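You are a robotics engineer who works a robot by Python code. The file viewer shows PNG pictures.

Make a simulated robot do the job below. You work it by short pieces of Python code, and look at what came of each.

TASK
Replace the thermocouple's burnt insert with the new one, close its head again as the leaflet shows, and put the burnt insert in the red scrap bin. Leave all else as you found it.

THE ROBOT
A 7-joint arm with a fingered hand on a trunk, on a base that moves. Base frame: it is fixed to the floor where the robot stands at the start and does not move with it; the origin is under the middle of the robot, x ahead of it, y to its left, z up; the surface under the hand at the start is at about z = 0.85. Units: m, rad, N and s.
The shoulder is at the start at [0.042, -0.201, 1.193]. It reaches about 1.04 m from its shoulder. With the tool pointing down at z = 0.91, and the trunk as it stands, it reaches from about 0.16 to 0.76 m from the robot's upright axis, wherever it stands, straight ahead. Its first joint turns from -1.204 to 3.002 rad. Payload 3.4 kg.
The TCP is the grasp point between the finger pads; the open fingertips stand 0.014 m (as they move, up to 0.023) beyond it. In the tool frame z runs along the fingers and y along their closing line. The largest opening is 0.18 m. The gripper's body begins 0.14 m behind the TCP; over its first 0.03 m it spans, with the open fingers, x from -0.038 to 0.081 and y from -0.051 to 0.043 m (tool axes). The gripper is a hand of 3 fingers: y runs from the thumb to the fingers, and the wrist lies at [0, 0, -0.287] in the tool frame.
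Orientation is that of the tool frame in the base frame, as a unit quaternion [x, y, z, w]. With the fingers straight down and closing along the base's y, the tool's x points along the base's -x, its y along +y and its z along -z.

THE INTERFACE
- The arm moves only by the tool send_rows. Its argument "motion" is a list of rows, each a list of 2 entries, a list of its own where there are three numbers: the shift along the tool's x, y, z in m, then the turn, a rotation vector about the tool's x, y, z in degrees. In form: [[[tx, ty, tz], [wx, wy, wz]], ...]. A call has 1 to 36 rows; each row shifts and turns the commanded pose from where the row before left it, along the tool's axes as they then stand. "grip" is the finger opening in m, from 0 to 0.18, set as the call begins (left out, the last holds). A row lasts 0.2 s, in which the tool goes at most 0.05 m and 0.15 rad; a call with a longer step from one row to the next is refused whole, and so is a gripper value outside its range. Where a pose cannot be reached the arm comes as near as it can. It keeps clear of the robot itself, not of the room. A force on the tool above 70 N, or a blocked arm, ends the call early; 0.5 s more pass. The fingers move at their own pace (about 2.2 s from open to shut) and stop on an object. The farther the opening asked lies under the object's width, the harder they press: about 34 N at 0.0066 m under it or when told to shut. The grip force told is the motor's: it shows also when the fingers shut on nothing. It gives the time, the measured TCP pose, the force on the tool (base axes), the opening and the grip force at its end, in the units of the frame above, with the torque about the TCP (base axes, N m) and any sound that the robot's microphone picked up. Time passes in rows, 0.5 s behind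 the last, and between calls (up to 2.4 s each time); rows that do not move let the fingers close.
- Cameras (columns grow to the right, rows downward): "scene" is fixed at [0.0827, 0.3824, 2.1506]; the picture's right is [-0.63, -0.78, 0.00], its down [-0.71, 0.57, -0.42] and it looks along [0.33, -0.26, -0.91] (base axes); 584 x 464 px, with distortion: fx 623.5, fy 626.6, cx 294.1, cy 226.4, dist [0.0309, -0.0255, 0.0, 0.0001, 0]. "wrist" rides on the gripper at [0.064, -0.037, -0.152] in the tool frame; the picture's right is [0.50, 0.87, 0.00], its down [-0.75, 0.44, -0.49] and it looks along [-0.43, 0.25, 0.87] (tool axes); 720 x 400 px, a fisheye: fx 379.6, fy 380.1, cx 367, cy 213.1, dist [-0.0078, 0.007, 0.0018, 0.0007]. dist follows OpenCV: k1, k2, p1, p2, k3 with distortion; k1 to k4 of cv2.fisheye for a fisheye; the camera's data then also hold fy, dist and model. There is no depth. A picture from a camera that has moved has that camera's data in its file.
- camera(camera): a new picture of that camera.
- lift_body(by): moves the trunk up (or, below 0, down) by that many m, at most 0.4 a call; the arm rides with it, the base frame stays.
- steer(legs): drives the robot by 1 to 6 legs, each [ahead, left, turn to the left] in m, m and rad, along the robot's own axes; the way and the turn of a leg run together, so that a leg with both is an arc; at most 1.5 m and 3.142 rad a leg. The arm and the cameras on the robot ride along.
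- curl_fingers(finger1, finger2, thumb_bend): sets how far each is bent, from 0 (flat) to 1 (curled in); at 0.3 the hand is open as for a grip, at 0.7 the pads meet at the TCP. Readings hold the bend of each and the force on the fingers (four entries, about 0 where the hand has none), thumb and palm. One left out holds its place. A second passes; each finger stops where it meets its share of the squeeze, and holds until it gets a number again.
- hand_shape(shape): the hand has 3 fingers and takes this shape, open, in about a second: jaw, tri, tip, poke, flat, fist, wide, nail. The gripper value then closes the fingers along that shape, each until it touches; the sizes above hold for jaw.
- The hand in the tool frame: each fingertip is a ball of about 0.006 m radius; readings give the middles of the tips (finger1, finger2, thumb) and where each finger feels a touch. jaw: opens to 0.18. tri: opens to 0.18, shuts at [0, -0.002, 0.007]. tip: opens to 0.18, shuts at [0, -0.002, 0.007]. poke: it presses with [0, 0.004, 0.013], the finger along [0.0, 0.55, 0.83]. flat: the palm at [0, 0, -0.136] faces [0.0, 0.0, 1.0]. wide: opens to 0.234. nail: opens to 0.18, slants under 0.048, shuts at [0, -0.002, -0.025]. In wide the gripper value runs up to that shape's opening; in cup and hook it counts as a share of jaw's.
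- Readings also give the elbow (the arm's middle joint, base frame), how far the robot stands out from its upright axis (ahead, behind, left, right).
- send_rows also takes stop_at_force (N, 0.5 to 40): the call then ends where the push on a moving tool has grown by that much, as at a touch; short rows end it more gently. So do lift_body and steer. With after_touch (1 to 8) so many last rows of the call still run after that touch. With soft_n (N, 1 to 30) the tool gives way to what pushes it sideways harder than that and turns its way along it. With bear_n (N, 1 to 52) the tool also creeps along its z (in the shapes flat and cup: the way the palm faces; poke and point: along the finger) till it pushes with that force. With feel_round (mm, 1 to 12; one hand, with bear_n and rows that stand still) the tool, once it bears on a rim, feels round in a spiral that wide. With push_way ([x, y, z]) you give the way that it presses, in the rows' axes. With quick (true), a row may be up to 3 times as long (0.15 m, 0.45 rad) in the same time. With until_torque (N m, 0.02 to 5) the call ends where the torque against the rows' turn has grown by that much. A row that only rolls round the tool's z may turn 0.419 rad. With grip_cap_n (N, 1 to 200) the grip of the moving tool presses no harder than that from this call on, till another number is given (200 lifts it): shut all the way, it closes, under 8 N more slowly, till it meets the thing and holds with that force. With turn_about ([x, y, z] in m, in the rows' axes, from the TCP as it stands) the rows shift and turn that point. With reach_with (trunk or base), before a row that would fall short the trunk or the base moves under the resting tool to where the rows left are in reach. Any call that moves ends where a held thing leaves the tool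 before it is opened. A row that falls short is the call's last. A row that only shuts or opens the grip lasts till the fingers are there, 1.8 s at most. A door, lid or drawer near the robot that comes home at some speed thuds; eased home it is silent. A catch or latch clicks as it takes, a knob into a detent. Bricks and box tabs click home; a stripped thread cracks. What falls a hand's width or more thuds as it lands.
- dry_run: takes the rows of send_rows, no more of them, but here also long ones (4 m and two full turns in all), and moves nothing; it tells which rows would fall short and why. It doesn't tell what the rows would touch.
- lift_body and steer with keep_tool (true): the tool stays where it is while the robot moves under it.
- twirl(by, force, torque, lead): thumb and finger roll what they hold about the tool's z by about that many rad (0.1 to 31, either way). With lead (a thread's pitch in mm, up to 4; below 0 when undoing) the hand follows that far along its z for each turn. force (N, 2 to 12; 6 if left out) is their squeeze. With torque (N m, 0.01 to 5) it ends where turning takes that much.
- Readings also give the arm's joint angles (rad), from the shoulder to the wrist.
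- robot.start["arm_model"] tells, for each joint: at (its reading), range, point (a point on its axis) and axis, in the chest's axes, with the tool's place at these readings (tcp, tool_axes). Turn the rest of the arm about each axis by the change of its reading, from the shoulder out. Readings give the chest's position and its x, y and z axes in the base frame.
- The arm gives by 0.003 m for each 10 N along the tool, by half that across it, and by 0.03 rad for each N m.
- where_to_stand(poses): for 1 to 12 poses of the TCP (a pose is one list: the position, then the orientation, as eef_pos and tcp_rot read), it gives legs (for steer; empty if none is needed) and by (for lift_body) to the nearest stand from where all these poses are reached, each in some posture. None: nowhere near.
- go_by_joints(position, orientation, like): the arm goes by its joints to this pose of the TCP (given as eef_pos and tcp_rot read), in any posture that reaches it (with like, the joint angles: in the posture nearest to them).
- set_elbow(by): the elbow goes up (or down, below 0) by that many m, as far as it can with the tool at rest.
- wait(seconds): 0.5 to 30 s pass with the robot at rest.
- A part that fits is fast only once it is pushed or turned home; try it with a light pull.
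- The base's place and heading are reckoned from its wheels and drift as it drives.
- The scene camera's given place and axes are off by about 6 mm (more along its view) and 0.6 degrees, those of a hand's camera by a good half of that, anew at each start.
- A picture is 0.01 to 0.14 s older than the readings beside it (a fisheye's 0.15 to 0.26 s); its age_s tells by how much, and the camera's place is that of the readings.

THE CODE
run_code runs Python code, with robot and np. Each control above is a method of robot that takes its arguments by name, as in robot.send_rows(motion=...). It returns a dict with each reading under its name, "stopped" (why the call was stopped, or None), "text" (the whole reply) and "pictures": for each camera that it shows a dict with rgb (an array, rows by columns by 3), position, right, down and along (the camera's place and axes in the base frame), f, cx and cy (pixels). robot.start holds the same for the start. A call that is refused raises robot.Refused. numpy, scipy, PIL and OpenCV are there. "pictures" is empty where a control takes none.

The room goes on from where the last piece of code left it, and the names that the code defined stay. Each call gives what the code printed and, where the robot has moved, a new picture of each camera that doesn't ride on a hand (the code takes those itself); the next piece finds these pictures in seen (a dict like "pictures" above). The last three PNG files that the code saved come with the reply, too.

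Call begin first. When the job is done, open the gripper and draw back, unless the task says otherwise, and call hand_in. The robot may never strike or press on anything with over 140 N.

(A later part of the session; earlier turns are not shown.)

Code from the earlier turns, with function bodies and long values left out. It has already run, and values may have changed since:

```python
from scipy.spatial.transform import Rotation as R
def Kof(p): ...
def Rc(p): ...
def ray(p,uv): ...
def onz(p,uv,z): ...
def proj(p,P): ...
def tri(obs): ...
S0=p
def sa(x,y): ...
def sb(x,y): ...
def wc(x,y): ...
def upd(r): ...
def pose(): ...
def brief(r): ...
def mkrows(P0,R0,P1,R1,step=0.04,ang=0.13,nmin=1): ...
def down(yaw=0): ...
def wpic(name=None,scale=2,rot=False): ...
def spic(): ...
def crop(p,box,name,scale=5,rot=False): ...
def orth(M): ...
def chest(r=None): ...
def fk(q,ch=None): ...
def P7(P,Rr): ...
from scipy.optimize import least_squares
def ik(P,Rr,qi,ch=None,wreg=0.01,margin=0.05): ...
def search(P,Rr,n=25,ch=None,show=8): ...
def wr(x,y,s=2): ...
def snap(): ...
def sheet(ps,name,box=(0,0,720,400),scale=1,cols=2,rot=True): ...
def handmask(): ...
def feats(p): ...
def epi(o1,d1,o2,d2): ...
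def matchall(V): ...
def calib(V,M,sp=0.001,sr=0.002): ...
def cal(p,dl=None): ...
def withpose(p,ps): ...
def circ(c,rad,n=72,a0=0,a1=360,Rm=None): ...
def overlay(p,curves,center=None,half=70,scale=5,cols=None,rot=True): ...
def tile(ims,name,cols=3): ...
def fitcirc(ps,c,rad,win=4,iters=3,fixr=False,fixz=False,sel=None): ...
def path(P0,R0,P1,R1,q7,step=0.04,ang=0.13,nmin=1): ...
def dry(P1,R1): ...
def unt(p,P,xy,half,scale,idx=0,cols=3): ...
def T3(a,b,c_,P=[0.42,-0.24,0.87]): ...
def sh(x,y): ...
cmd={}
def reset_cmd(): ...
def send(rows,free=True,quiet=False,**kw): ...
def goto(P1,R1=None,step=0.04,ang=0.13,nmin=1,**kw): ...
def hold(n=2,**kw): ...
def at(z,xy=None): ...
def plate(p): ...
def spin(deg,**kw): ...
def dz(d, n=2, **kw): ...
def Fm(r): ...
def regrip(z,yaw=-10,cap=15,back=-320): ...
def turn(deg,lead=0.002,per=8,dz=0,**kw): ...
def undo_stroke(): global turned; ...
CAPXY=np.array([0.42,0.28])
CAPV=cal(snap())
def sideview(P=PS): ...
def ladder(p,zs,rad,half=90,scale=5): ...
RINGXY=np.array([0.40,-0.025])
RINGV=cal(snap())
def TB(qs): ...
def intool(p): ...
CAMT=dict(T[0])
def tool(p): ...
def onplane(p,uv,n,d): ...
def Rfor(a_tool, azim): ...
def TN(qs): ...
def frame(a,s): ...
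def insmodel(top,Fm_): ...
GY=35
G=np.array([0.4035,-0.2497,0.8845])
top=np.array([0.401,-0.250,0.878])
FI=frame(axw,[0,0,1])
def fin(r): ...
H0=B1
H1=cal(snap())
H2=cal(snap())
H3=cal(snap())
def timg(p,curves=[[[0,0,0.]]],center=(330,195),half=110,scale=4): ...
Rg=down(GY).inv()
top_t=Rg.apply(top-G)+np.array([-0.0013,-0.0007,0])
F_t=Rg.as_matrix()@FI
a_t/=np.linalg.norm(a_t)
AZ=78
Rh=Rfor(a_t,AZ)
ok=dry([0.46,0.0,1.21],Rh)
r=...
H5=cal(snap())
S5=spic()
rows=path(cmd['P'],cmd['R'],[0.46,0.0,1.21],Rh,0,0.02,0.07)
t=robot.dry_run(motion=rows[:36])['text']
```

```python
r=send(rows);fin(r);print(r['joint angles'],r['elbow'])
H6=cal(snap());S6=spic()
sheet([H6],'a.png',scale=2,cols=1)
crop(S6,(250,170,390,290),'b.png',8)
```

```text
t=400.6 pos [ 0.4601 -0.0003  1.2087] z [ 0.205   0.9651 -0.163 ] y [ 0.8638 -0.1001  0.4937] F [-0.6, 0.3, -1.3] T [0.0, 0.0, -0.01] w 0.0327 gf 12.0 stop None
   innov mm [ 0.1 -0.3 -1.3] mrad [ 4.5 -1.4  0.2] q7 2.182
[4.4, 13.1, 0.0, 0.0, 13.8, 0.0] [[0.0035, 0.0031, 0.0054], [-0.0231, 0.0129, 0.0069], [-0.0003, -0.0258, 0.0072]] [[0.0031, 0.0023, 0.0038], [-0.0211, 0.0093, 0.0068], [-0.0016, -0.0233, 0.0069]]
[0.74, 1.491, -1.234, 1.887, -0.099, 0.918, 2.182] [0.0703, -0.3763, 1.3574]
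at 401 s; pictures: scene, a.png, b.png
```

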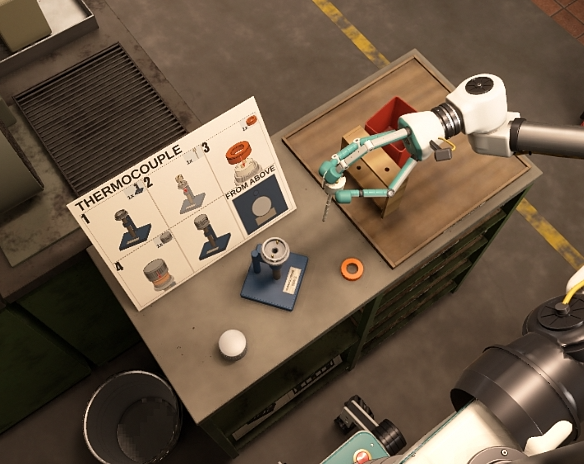

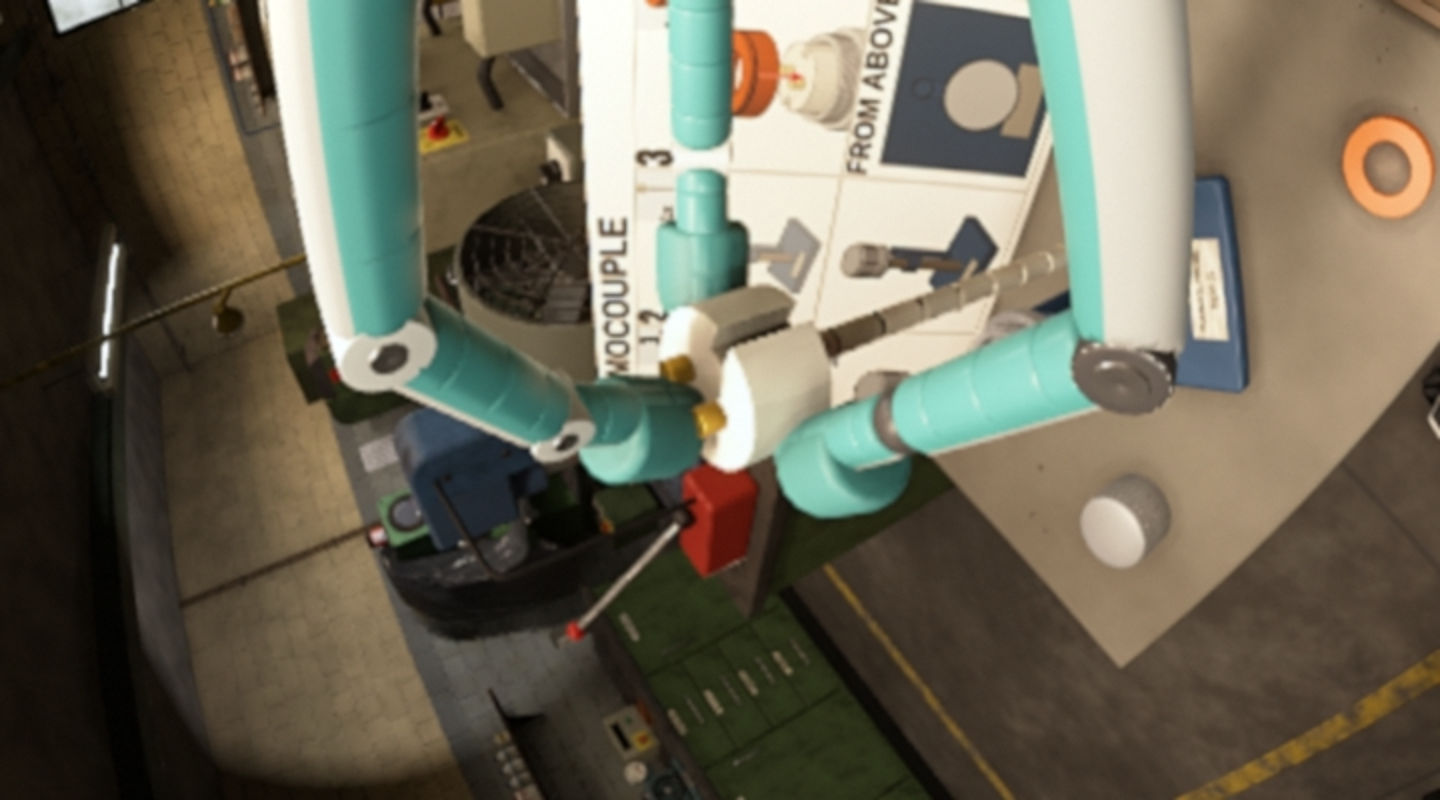

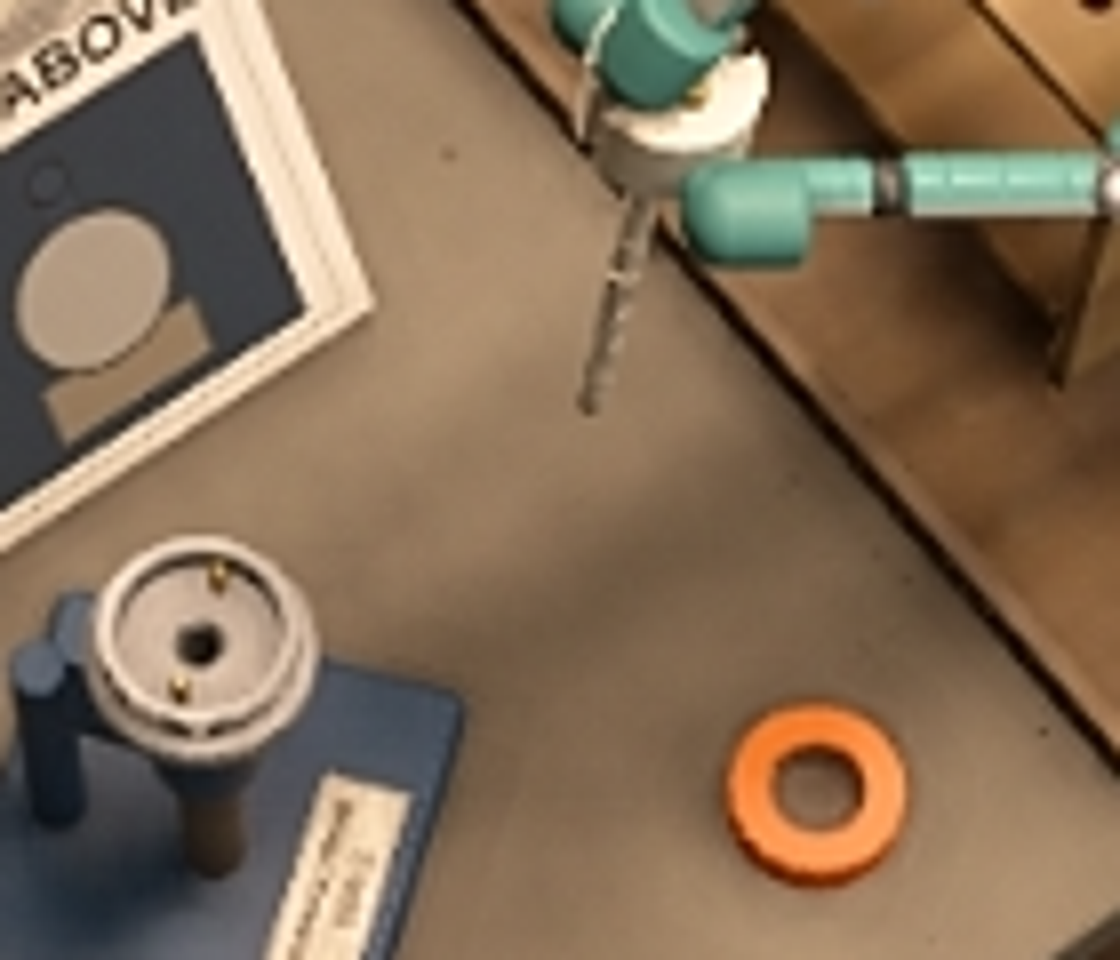

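```python
def cr(box,s,x,y): return (box[0]+(x+.5)/s-.5,box[1]+(y+.5)/s-.5)
b6=(250,170)
rc=fitcirc([RINGV],at(0.8645,RINGXY),0.0243,win=4,fixz=True);print('ring',rc)
cc=fitcirc([CAPV],at(0.888,CAPXY),0.0277,win=4,fixz=True);print('cap',cc)
def blob(p,uv,r=4,dark=True):
    g=p['rgb'].astype(float).sum(2);x0,y0=int(round(uv[0])),int(round(uv[1]))
    w=g[y0-r:y0+r+1,x0-r:x0+r+1];m=np.median(np.r_[w[0],w[-1],w[:,0],w[:,-1]])
    d=np.clip((m-w) if dark else (w-m),0,None);d=np.clip(d-0.3*d.max(),0,None)
    yy,xx=np.mgrid[-r:r+1,-r:r+1];return np.array([x0+(d*xx).sum()/d.sum(),y0+(d*yy).sum()/d.sum()])
pts=[([0.4866,0.117,1.007],blob(S6,cr(b6,8,199,646),4),2),([0.4779,0.130,1.0195],cr(b6,8,180,685),1),([0.4961,0.1043,1.0195],cr(b6,8,219,572),1),
 (rc[0],cr(b6,8,817,786),1),
 ([0.4925,-0.186,0.998],blob(S0,sb(435,546)),1),([0.5715,-0.1885,0.9985],blob(S0,sb(316,418)),1),([0.4934,-0.1862,0.899],blob(S0,sb(405,659)),1),([0.5726,-0.1884,0.898],blob(S0,sb(294,539)),1),
 ([0.5132,-0.2486,0.978],sb(503,460),.5),([0.6188,-0.2355,0.9785],sb(328,322),.5),([0.6315,-0.3409,0.9787],sb(482,182),.5),([0.5273,-0.3532,0.980],sb(656,317),.5),
 ([0.4866,0.117,1.0445],sa(1073,817),1)]
def fS(x):
    q=cal(S0,x)
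    return np.concatenate([(proj(q,P)[0]-np.array(uv))*w/0.5 for P,uv,w in pts]+[x[:3]/0.008,x[3:]/0.012])
s=least_squares(fS,np.zeros(6),x_scale=0.001);DS=s.x;print(DS);print(np.round(s.fun[:-6].reshape(-1,2),2))
print(proj(cal(S0,DS),cc[0]))
tile([timg(p,insmodel(top_t,F_t),center=(290,210),half=130,scale=3) for p in (H5,H6)],'a.png',cols=2)
```

```text
ring (array([ 0.3995, -0.0275,  0.8645]), np.float64(0.02413344178214041), np.float64(0.00014270671815034067), 85)
cap (array([0.4208, 0.2813, 0.888 ]), np.float64(0.027648735310988628), np.float64(0.00015639372703869434), 77)
[-0.0037  0.0035 -0.0002  0.0081 -0.0037 -0.0156]
[[ 0.03  0.84]
 [-0.3  -0.46]
 [-0.4  -0.47]
 [ 1.13 -0.6 ]
 [-0.3   0.81]
 [ 0.64  0.46]
 [-0.6  -0.65]
 [ 0.   -0.57]
 [ 0.16  0.74]
 [-0.69 -0.59]
 [-0.18  0.01]
 [ 0.27  0.  ]
 [-0.01 -0.33]]
[[231.6834 342.1021]]
at 401 s; pictures: a.png
```

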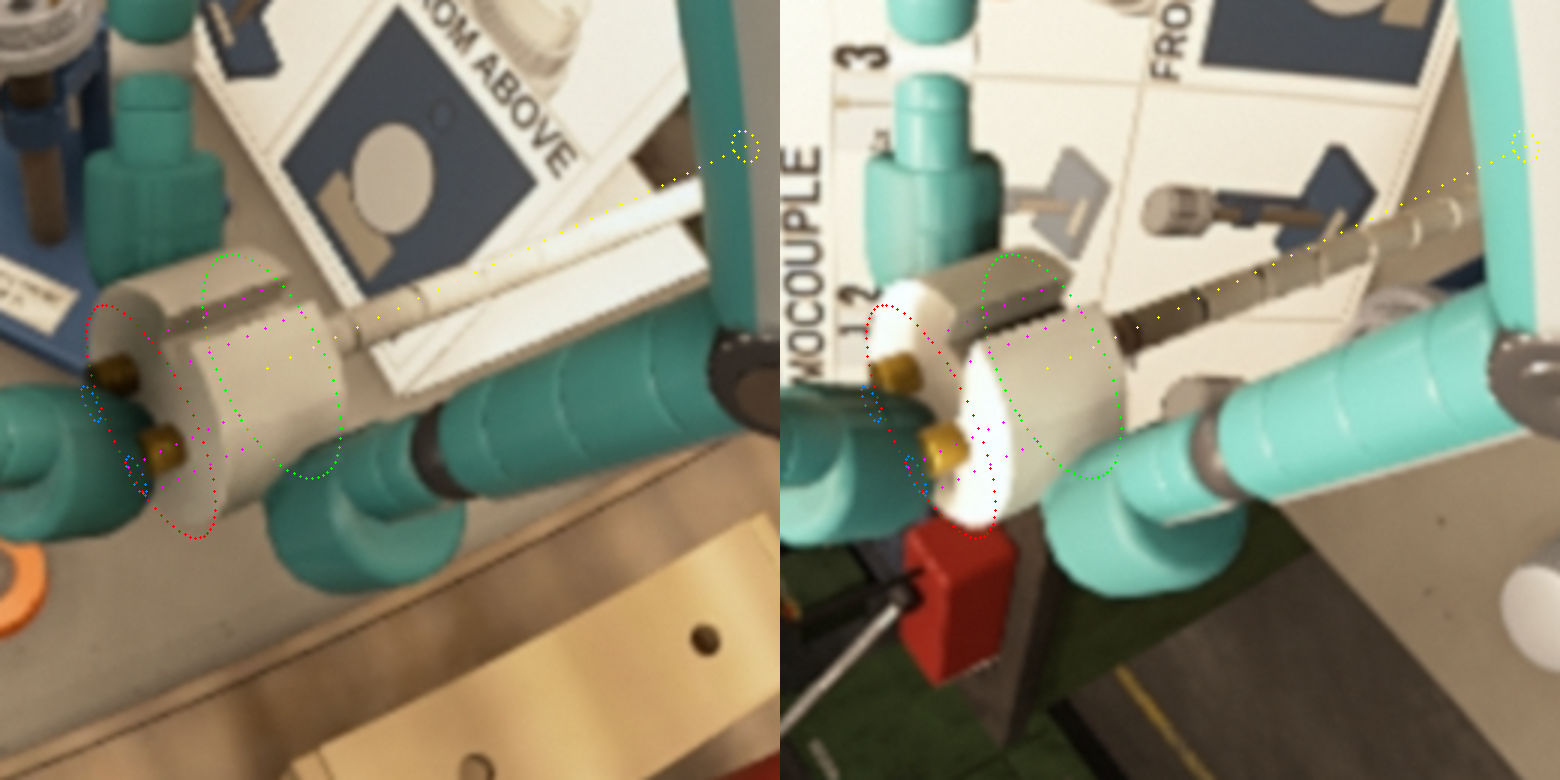

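```python
def unc(center,half,scale,xy):
    x0,y0=int(center[0]-half),int(center[1]-half);W=2*half*scale
    return (x0+(W-1-xy[0]%W+.5)/scale-.5,y0+(W-1-xy[1]%W+.5)/scale-.5)
def scene_in_tool(S,H):
    q=cal(S,DS);q['tcp']=H['tcp'];q['rot']=H['rot'];return intool(q)
def linedist(p,uv,P,a):
    o,d=ray(p,uv);n=np.cross(d,a);n/=np.linalg.norm(n);return (P-o)@n
def ptdist(p,uv,P):
    o,d=ray(p,uv);return np.cross(d,P-o)
def model(x):
    Fm_=R.from_rotvec(x[3:6]).as_matrix()@F_t
    return top_t+x[:3],Fm_,0.154+x[6]
U=lambda xy:unc((290,210),130,3,xy)
s5=scene_in_tool(S5,H5);s6=scene_in_tool(S6,H6)
def fI(x):
    t,Fm_,Ln=model(x);a=Fm_[:,2];e=[]
    for xy in [(1135,330),(1262,287),(1375,246),(1460,215)]: e.append([linedist(CAMT,U(xy),t,a)/0.0007])
    for xy,sg in [((884,379),-1),((934,451),1)]: e.append(ptdist(CAMT,U(xy),t-0.006*a+sg*0.007*Fm_[:,1])/0.0007)
    e.append(ptdist(s6,cr(b6,8,588,411),t+a*Ln)/0.0013)
    e.append(ptdist(s5,cr((320,110),9,128,210),t+a*Ln)/0.002)
    for xy in [(640,205),(612,320)]: e.append([linedist(s6,cr(b6,8,*xy),t,a)/0.0013])
    for xy in [(370,370),(520,482)]: e.append([linedist(s5,cr((320,110),9,*xy),t,a)/0.0015])
    e.append([(t[2]+0.013*a[2]-0.007)/0.002]);e.append(x[:3]/0.004);e.append([x[6]/0.002])
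    return np.concatenate(e)
s=least_squares(fI,np.zeros(7),x_scale=0.001);tI,FIt,LI=model(s.x);print(tI,FIt[:,2],LI,np.round(s.fun,1));print(np.sqrt(np.diag(np.linalg.inv(s.jac.T@s.jac))))
print('axis in world',H6['rot'].apply(FIt[:,2]),'tip',H6['tcp']+H6['rot'].apply(tI+LI*FIt[:,2]))
TOT=LI
tile([timg(H6,insmodel(tI,FIt),center=(290,210),half=130,scale=3)],'a.png')
```

```text
[-0.0021 -0.0005  0.0037] [-0.8318 -0.4987  0.2435] 0.1547189684825978 [ 0.6 -0.1 -0.2 -0.3  0.4 -0.1  0.2 -0.5  0.  -0.2 -0.  -0.   0.3  0.3  0.6  0.5  0.5  0.3 -0.3  0.6 -0.1 -0.8 -0.3 -0.7  0.4]
[0.0007 0.0005 0.0012 0.0994 0.0593 0.022  0.0014]
axis in world [ 0.0037  0.0816 -0.9967] tip [0.4621 0.0154 1.0518]
at 401 s; pictures: a.png
```

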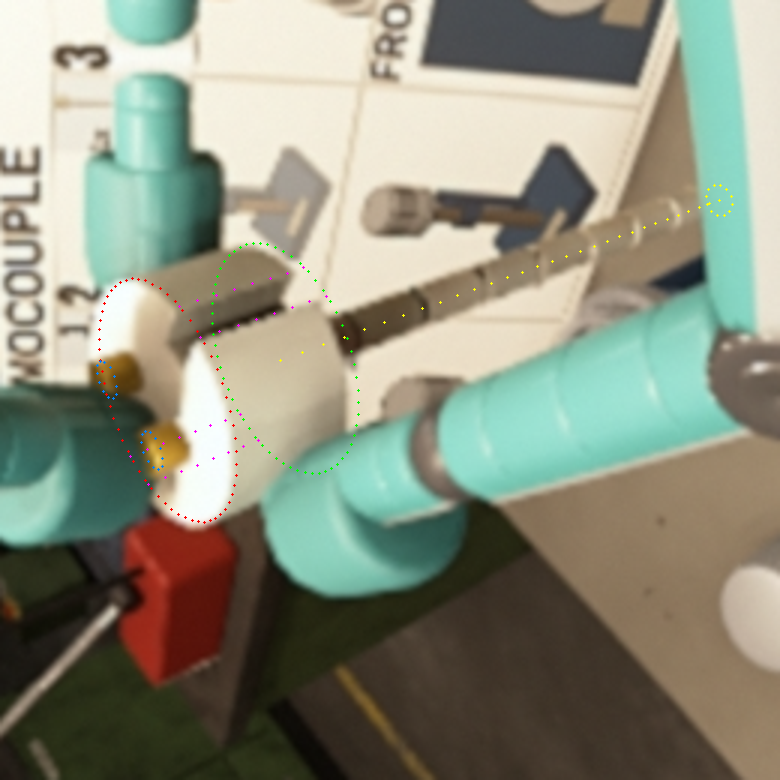

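```python
aI=FIt[:,2].copy();tipT=tI+LI*aI
AZ=80;Rh=Rfor(aI,AZ)
def gotip(P,Rr=None,**kw):
    Rr=Rr or Rh
    return goto(np.array(P)-Rr.apply(tipT),Rr,**kw)
BORE=np.array([0.4866,0.1170])
gotip(at(1.06,[0.475,0.06]),step=0.02,ang=0.03)
r=gotip(at(1.04,BORE),step=0.012);print(r['joint angles'])
def look(name='a.png'):
    H=cal(snap());S=cal(spic(),DS)
    tp=H['tcp']+H['rot'].apply(tipT);a=H['rot'].apply(aI)
    print('tip by reading',tp,'axis',a)
    stem=np.linspace(tp-a*0.13,tp,14);vert=np.linspace(at(1.008,BORE),at(1.14,BORE),14)
    i1=overlay(S,[[tp],[at(1.008,BORE)]],center=proj(S,at(1.05,BORE))[0],half=35,scale=12,rot=False)
    i2=overlay(H,[stem,vert,circ(at(1.008,BORE),0.006,24),circ(at(1.018,BORE),0.0207)],center=(250,230),half=105,scale=4)
    tile([i1,i2],name);return H,S
H7,S7=look()
```

```text
t=402.3 pos [0.474  0.0579 1.2168] z [ 0.1736  0.9555 -0.2384] y [ 0.8662 -0.0329  0.4987] F [-0.1, -0.5, -1.3] T [-0.01, -0.03, -0.03] w 0.0327 gf 12.1 stop None
   innov mm [ 0.2  0.8 -0.9] mrad [ 5.3 -0.1 -5.3] q7 2.398
t=404.1 pos [0.4855 0.1128 1.1965] z [ 0.1699  0.9539 -0.2476] y [ 0.8667 -0.0251  0.4983] F [-0.2, -0.6, -0.9] T [-0.01, -0.02, -0.05] w 0.0327 gf 11.7 stop None
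   innov mm [ 0.1 -1.3 -1.2] mrad [-4.1  0.7 -1.7] q7 2.456
[0.927, 1.274, -1.33, 1.93, -0.37, 0.688, 2.456]
tip by reading [0.4866 0.1151 1.0389] axis [-0.0007 -0.0041 -1.    ]
at 405 s; pictures: scene, a.png
```

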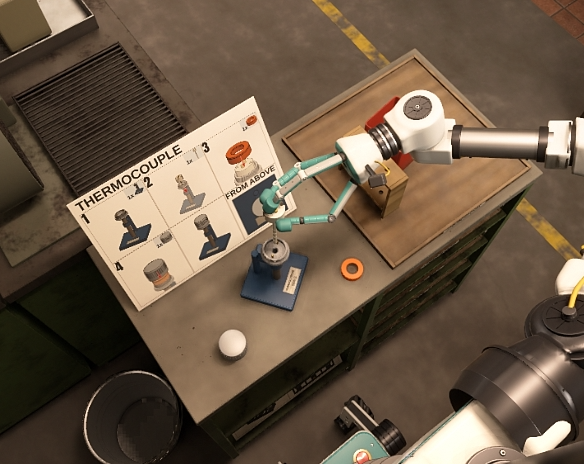

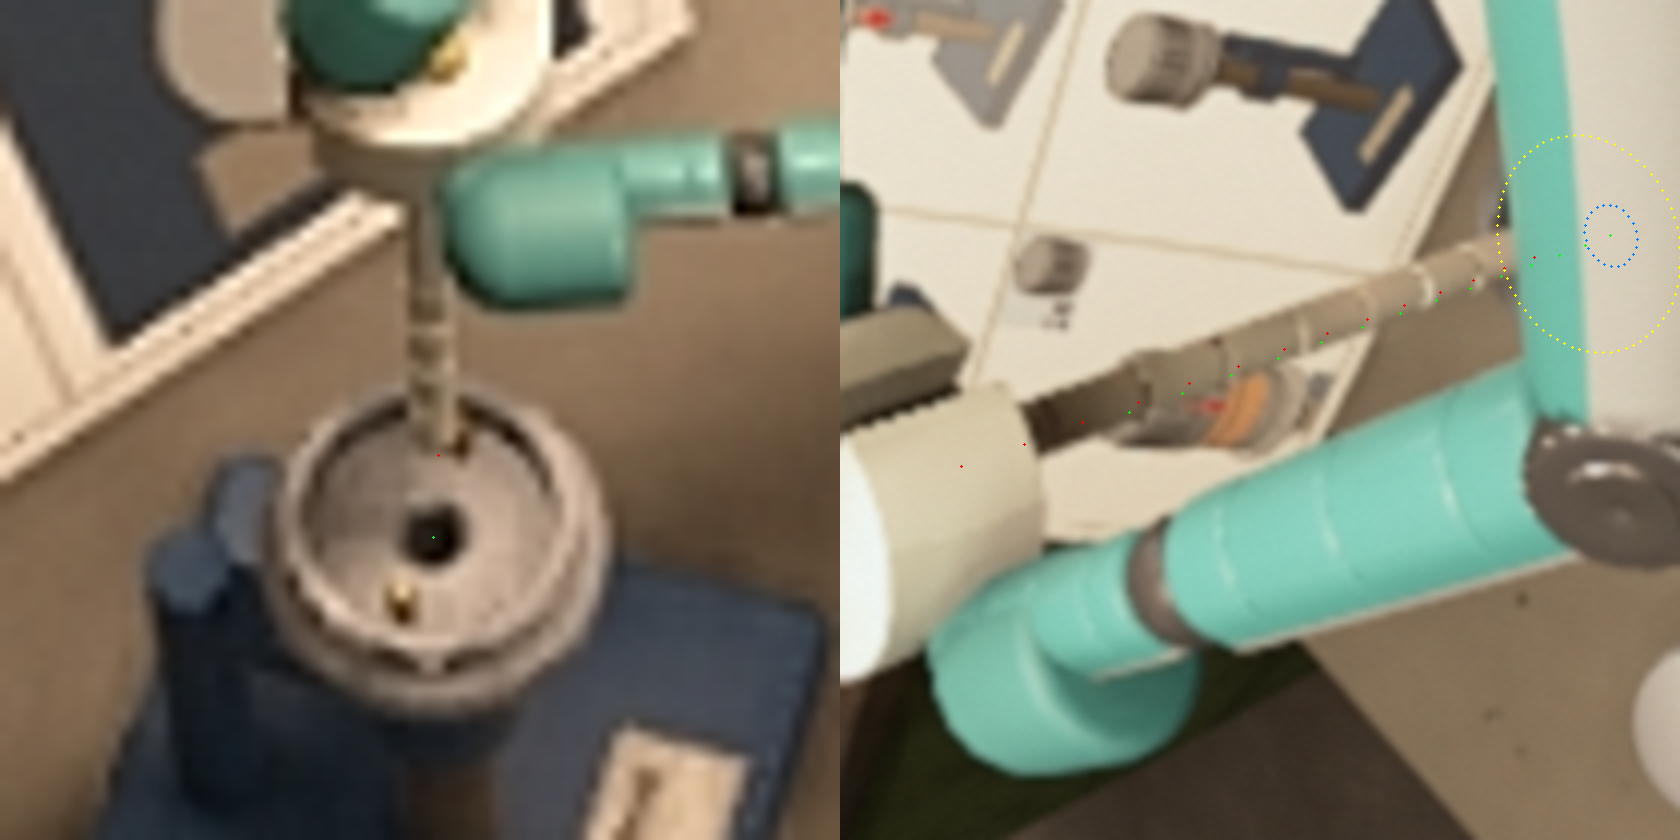

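```python
r=gotip(at(1.014,BORE),step=0.004,stop_at_force=1.5)
H7,S7=look()
```

```text
t=406.8 pos [0.4855 0.1135 1.1729] z [ 0.1699  0.9539 -0.2476] y [ 0.8667 -0.0251  0.4983] F [0.8, -0.3, -0.2] T [0.01, 0.0, -0.03] w 0.0327 gf 12.4 stop None
   innov mm [ 0.1 -0.6  1.2] mrad [-4.1  0.7 -1.7] q7 2.396
tip by reading [0.4865 0.116  1.0149] axis [-0.0007 -0.0041 -1.    ]
at 407 s; pictures: scene, a.png
```

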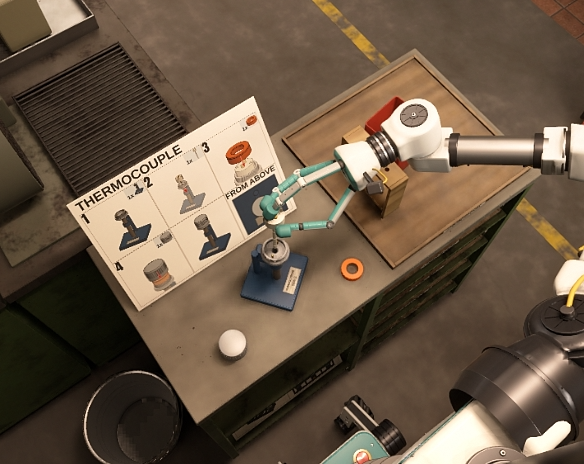

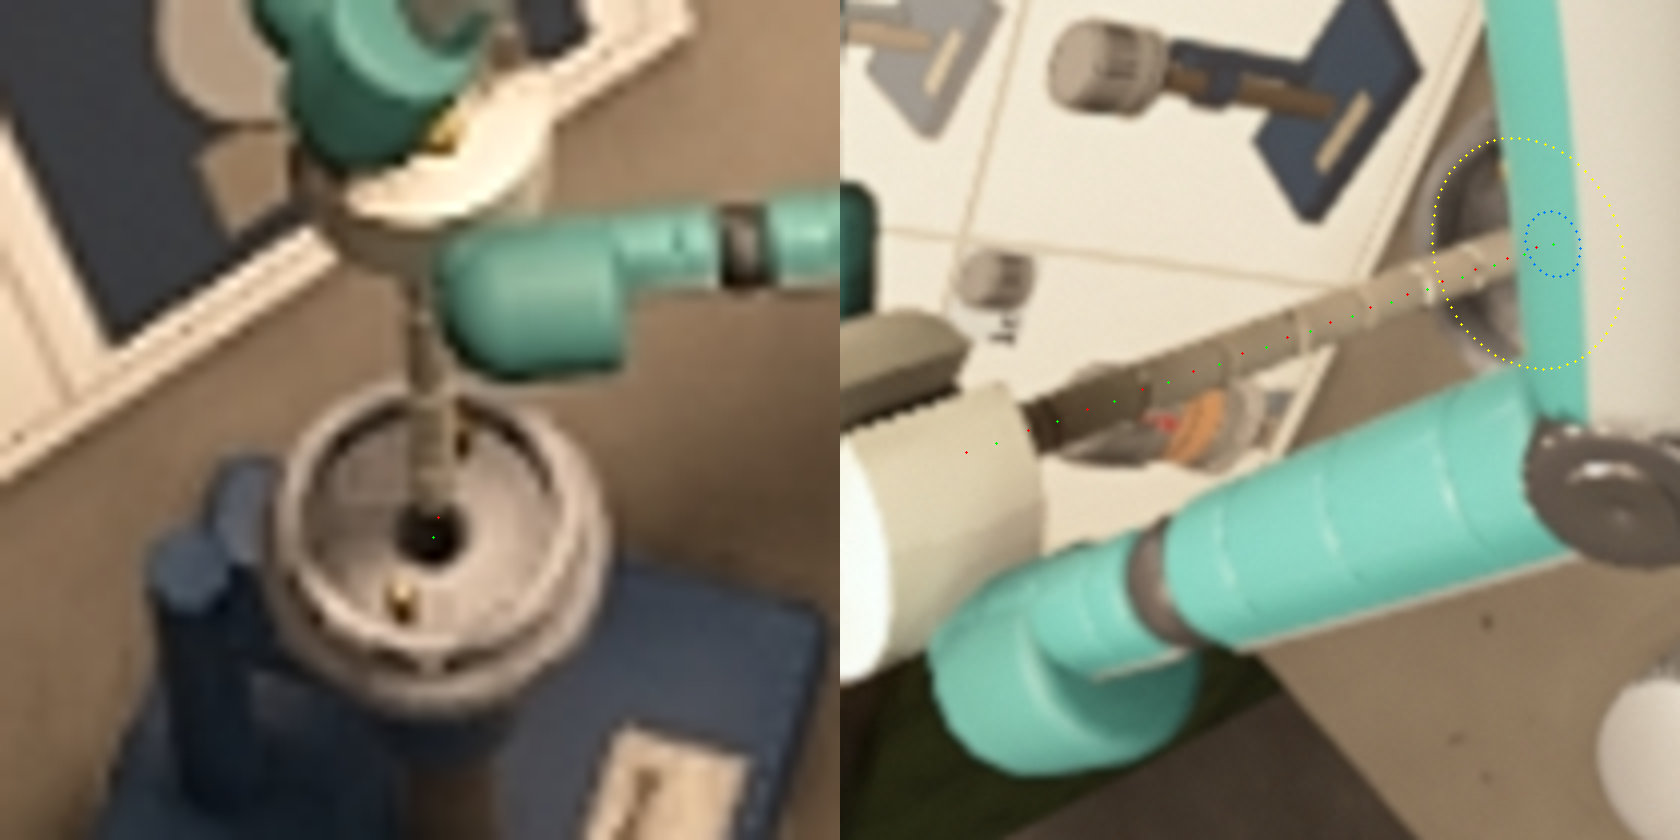

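```python
r=gotip(at(0.99,BORE),step=0.0015,stop_at_force=1.5,free=False);fin(r)
H7,S7=look()
```

```text
t=411.2 pos [0.4854 0.115  1.1471] z [ 0.173   0.9533 -0.2475] y [ 0.866  -0.0276  0.4992] F [-0.3, -0.6, -0.9] T [-0.01, 0.02, -0.03] w 0.0327 gf 12.0 stop None
   innov mm [-0.   0.9 -0.6] mrad [-4.2 -0.4 -4.7] q7 2.335
[4.3, 13.1, 0.0, 0.0, 13.8, 0.0] [[0.0044, 0.0038, 0.0059], [-0.0231, 0.0129, 0.0069], [-0.0003, -0.0258, 0.0072]] [[0.003, 0.001, 0.0043], [-0.0225, 0.0105, 0.007], [-0.0019, -0.0233, 0.0076]]
tip by reading [0.4865 0.1172 0.9895] axis [ 0.0004 -0.0042 -1.    ]
at 412 s; pictures: scene, a.png
```

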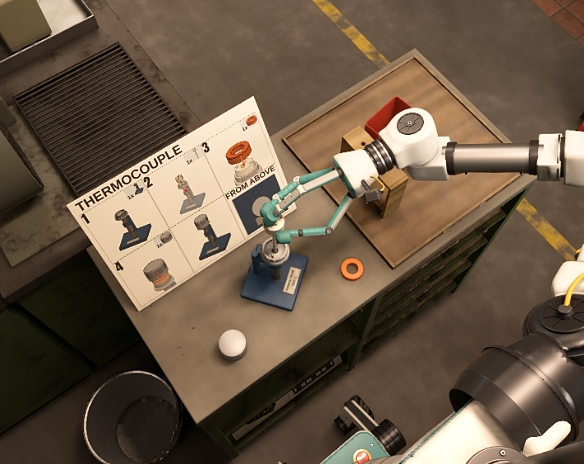

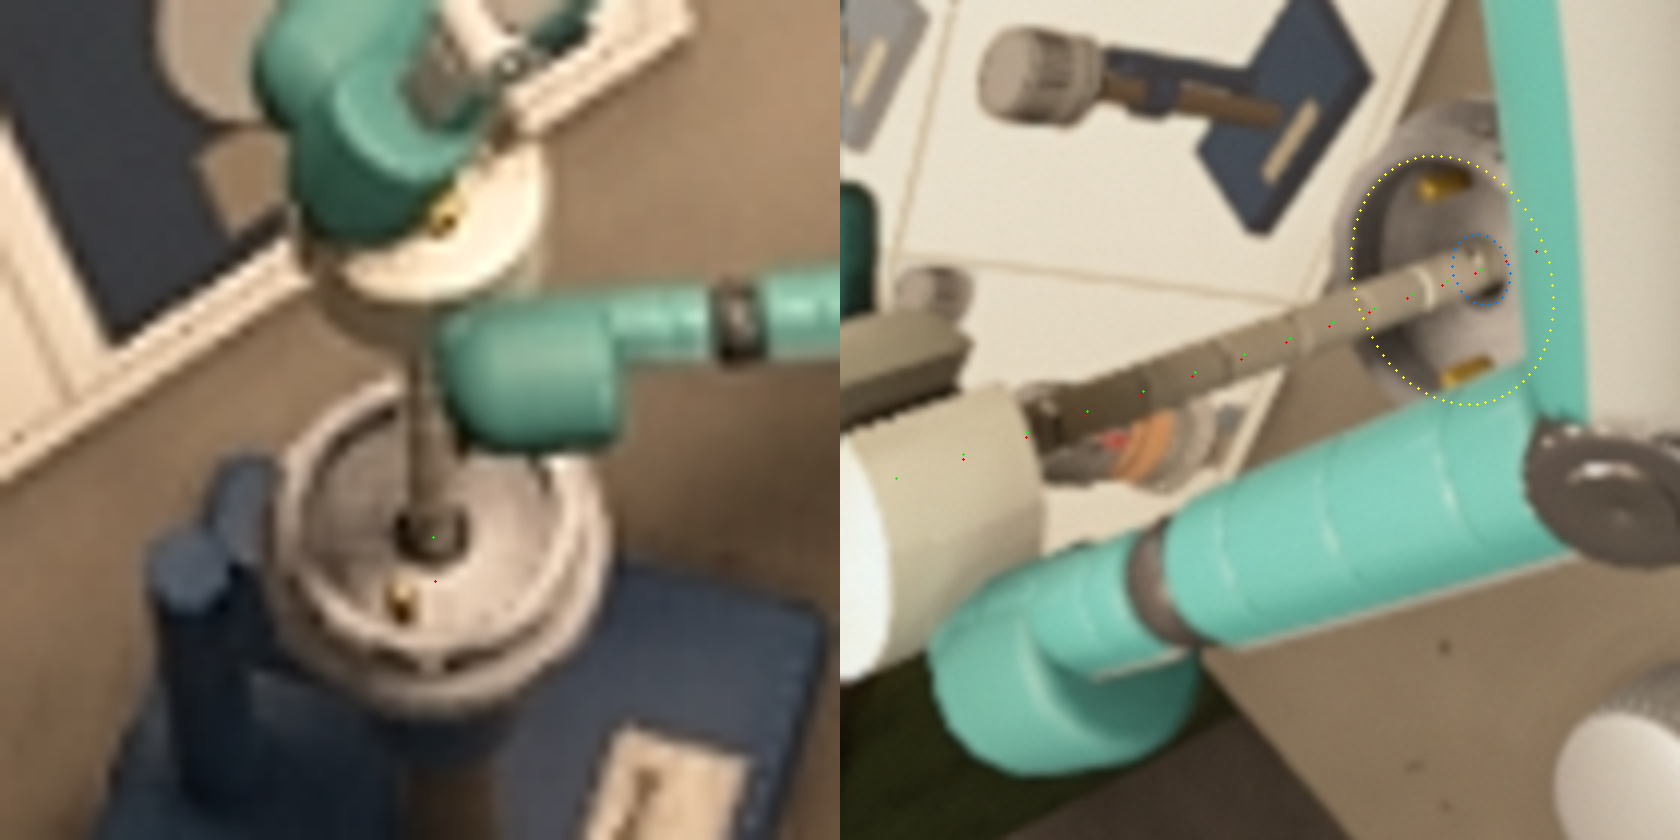

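```python
for z in (0.96,0.93,0.905):
    r=gotip(at(z,BORE),step=0.003,stop_at_force=2.0,free=False)
    if r['stopped']:break
fin(r);print(r['elbow'],r['joint angles'])
H7,S7=look()
```

```text
t=414.2 pos [0.4849 0.1153 1.1164] z [ 0.172   0.9537 -0.2468] y [ 0.8655 -0.0267  0.5002] F [-1.0, -0.3, -1.1] T [-0.01, 0.0, 0.03] w 0.0327 gf 12.1 stop None
   innov mm [-0.5  1.2 -1.3] mrad [-3.7 -1.5 -3.4] q7 2.262
t=416.6 pos [0.4867 0.1135 1.0874] z [ 0.172   0.9537 -0.2468] y [ 0.8655 -0.0267  0.5002] F [0.2, 0.1, -1.6] T [0.05, 0.03, -0.03] w 0.0327 gf 12.0 stop None
   innov mm [ 1.3 -0.6 -0.3] mrad [-3.7 -1.5 -3.4] q7 2.196
t=418.9 pos [0.4855 0.1142 1.0644] z [ 0.172   0.9537 -0.2468] y [ 0.8655 -0.0267  0.5002] F [0.0, -0.1, -0.6] T [-0.01, 0.04, -0.02] w 0.0327 gf 11.5 stop None
   innov mm [0.1 0.1 1.7] mrad [-3.7 -1.5 -3.4] q7 2.143
[4.2, 13.4, 0.0, 0.0, 14.1, 0.1] [[0.0044, 0.0038, 0.0059], [-0.0231, 0.0129, 0.0069], [-0.0003, -0.0258, 0.0072]] [[0.0032, 0.0008, 0.0032], [-0.022, 0.0101, 0.0069], [-0.0019, -0.0232, 0.0078]]
[0.1466, -0.335, 1.2602] [0.703, 1.145, -1.342, 1.752, -0.291, 0.695, 2.143]
tip by reading [0.4871 0.1162 0.9064] axis [ 0.0017 -0.0051 -1.    ]
at 419 s; pictures: scene, a.png
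```

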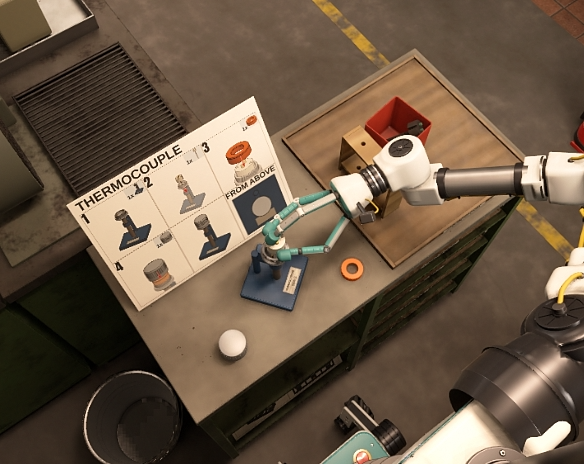

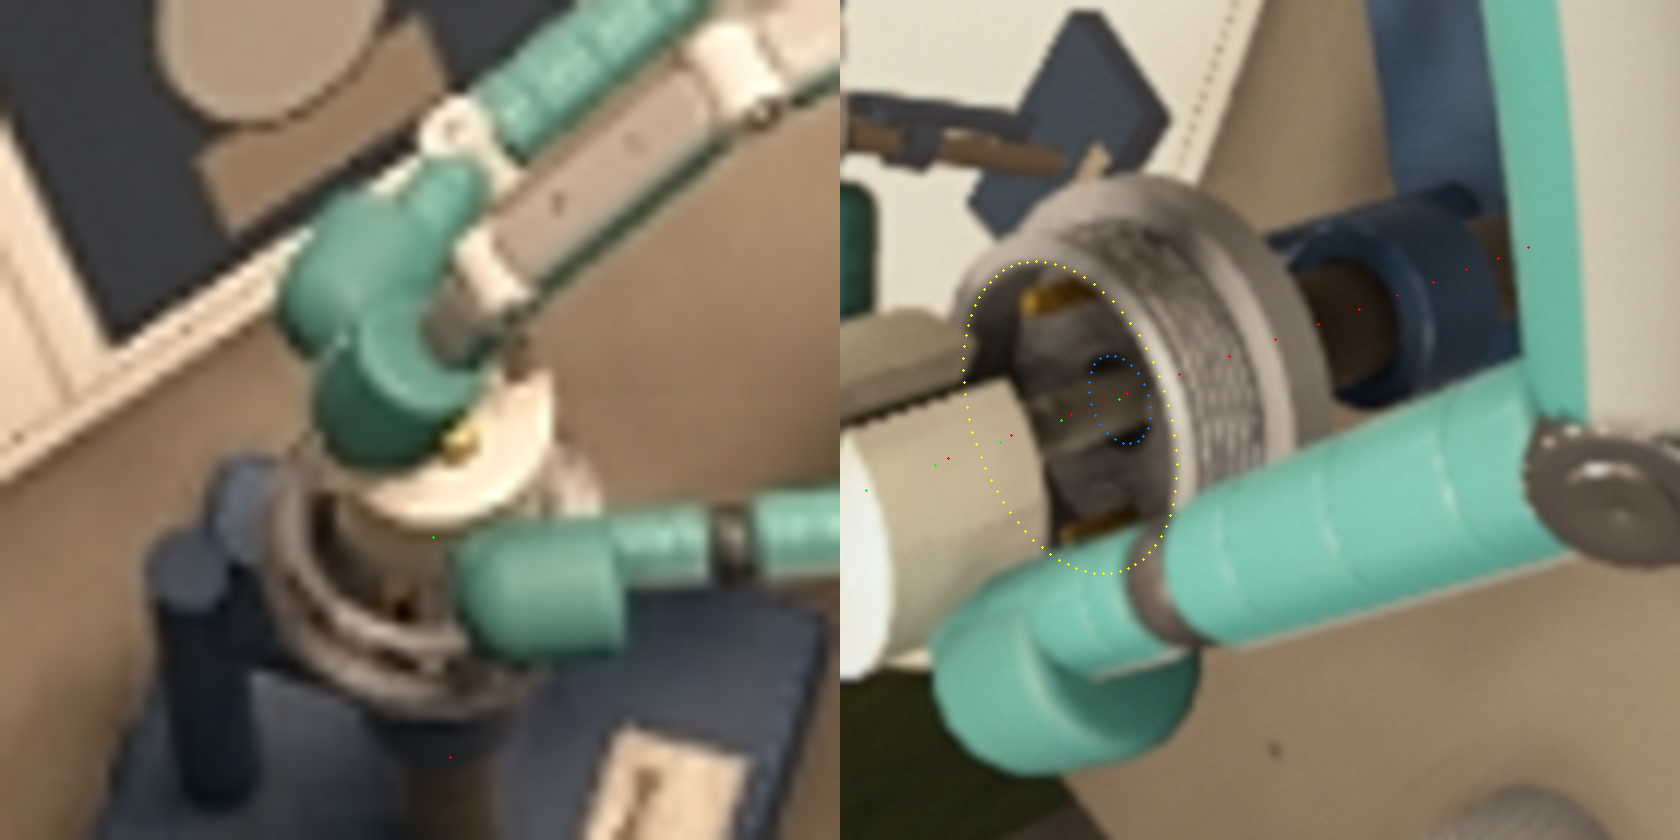

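```python
r=gotip(at(0.884,BORE),step=0.001,stop_at_force=1.5,free=False)
fin(r)
H7,S7=look()
```

```text
t=422.2 pos [0.4858 0.1149 1.0529] z [ 0.1744  0.9529 -0.2481] y [ 0.8654 -0.0281  0.5004] F [0.9, 0.0, -1.8] T [0.0, 0.0, -0.05] w 0.0327 gf 11.9 stop stopped in row 12: the force on the tool changed by as much as was asked; the commanded pose now lies on the row's line, as far along as the tool got
   innov mm [ 0.4  0.8 11.2] mrad [-5.1 -1.7 -5.8] q7 2.124
[4.2, 13.5, 0.0, 0.1, 13.6, 0.0] [[0.0044, 0.0038, 0.0059], [-0.0231, 0.0129, 0.0069], [-0.0003, -0.0258, 0.0072]] [[0.0026, 0.0011, 0.004], [-0.0216, 0.0101, 0.0069], [-0.002, -0.023, 0.0073]]
tip by reading [0.487  0.1171 0.8955] axis [ 0.0004 -0.0042 -1.    ]
at 423 s; pictures: scene, a.png
```

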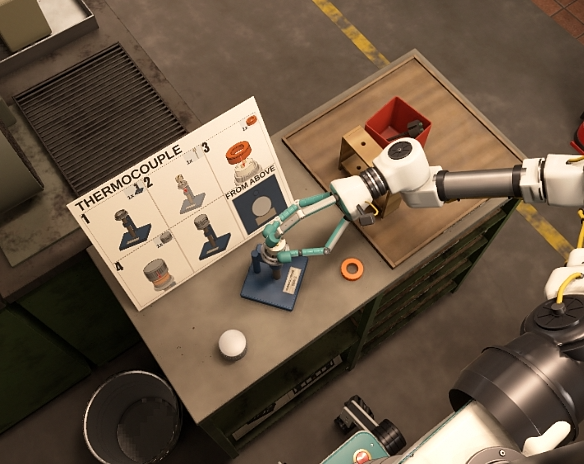

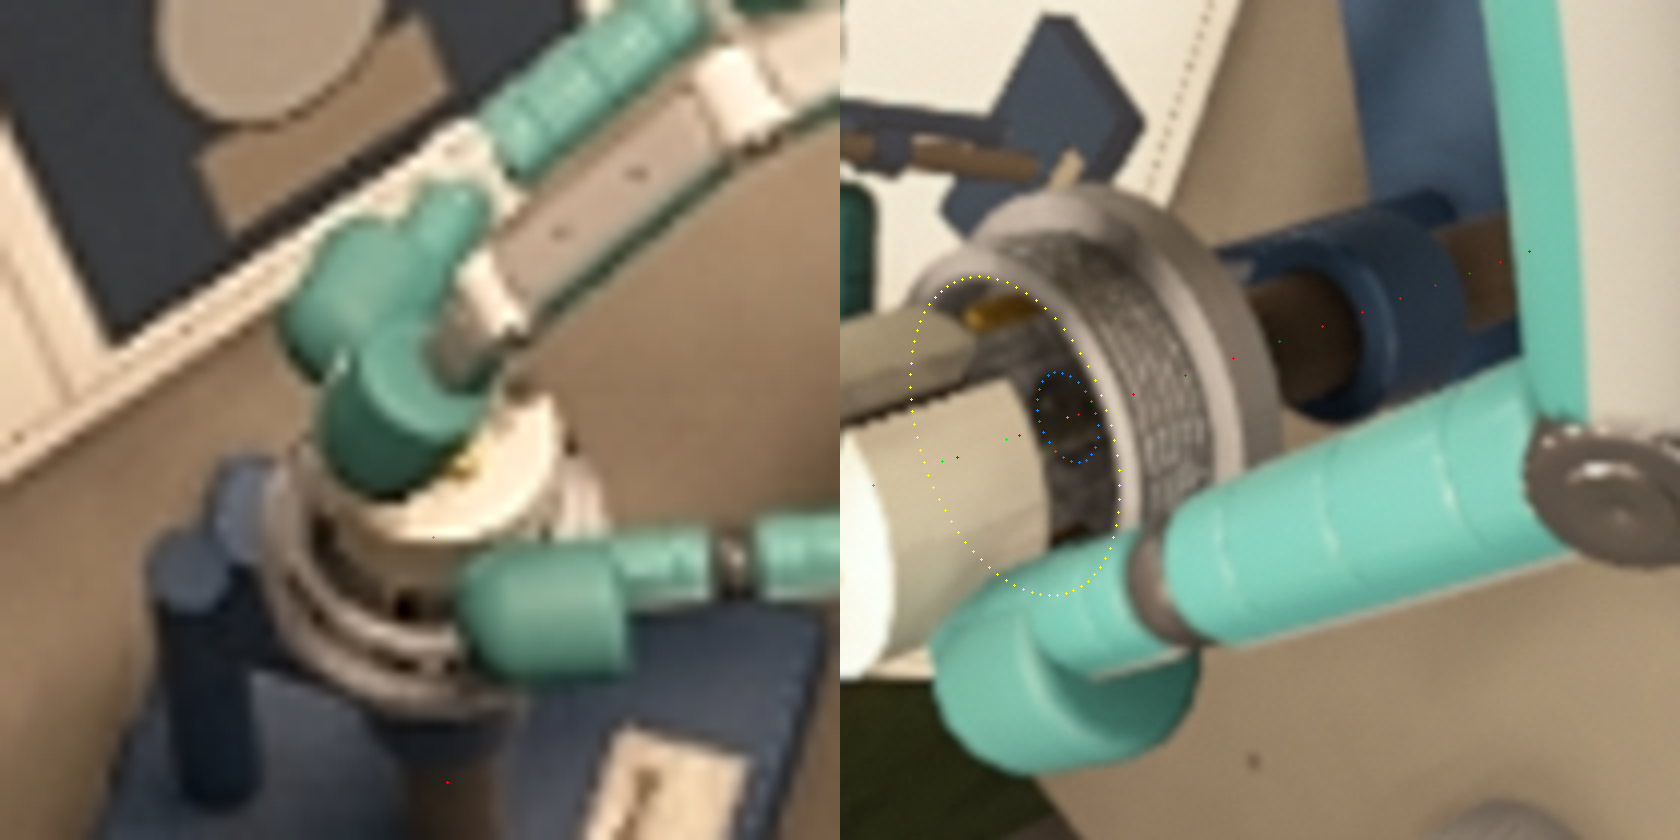

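```python
for k in range(6):
    r=dz(-0.0015,n=2)
    if Fm(r)[2]>-0.1 or np.linalg.norm(Fm(r)[:2])>2.5: break
fin(r)
H7,S7=look()
```

```text
pos [0.4861, 0.1142, 1.0518] cmd [0.4858 0.1149 1.0514] F [0.24, 0.86, -0.27] T [0.0, 0.0, -0.03] w 0.0327 None []
pos [0.4849, 0.1142, 1.0504] cmd [0.4858 0.1149 1.0499] F [0.35, 0.93, -0.4] T [0.01, 0.07, -0.01] w 0.0327 None []
pos [0.4852, 0.1144, 1.0493] cmd [0.4858 0.1149 1.0484] F [0.43, 0.85, -0.19] T [-0.01, -0.01, 0.0] w 0.0327 None []
pos [0.485, 0.1146, 1.0467] cmd [0.4858 0.1149 1.0469] F [0.29, 0.64, -0.41] T [-0.01, -0.02, 0.0] w 0.0327 None []
pos [0.4854, 0.1143, 1.0454] cmd [0.4858 0.1149 1.0454] F [1.13, -0.01, -0.1] T [0.01, 0.02, -0.01] w 0.0327 None []
pos [0.4843, 0.1147, 1.0451] cmd [0.4858 0.1149 1.0439] F [0.07, 0.52, 1.56] T [0.04, 0.04, -0.04] w 0.0327 None []
[5.0, 13.6, 0.1, 0.0, 14.4, 0.0] [[0.0044, 0.0038, 0.0059], [-0.0228, 0.0148, 0.007], [-0.0003, -0.0258, 0.0072]] [[0.0023, 0.0015, 0.0044], [-0.0208, 0.0104, 0.0071], [-0.0018, -0.0219, 0.0068]]
tip by reading [0.4857 0.1165 0.8874] axis [ 0.0011 -0.0061 -1.    ]
at 430 s; pictures: scene, a.png
```

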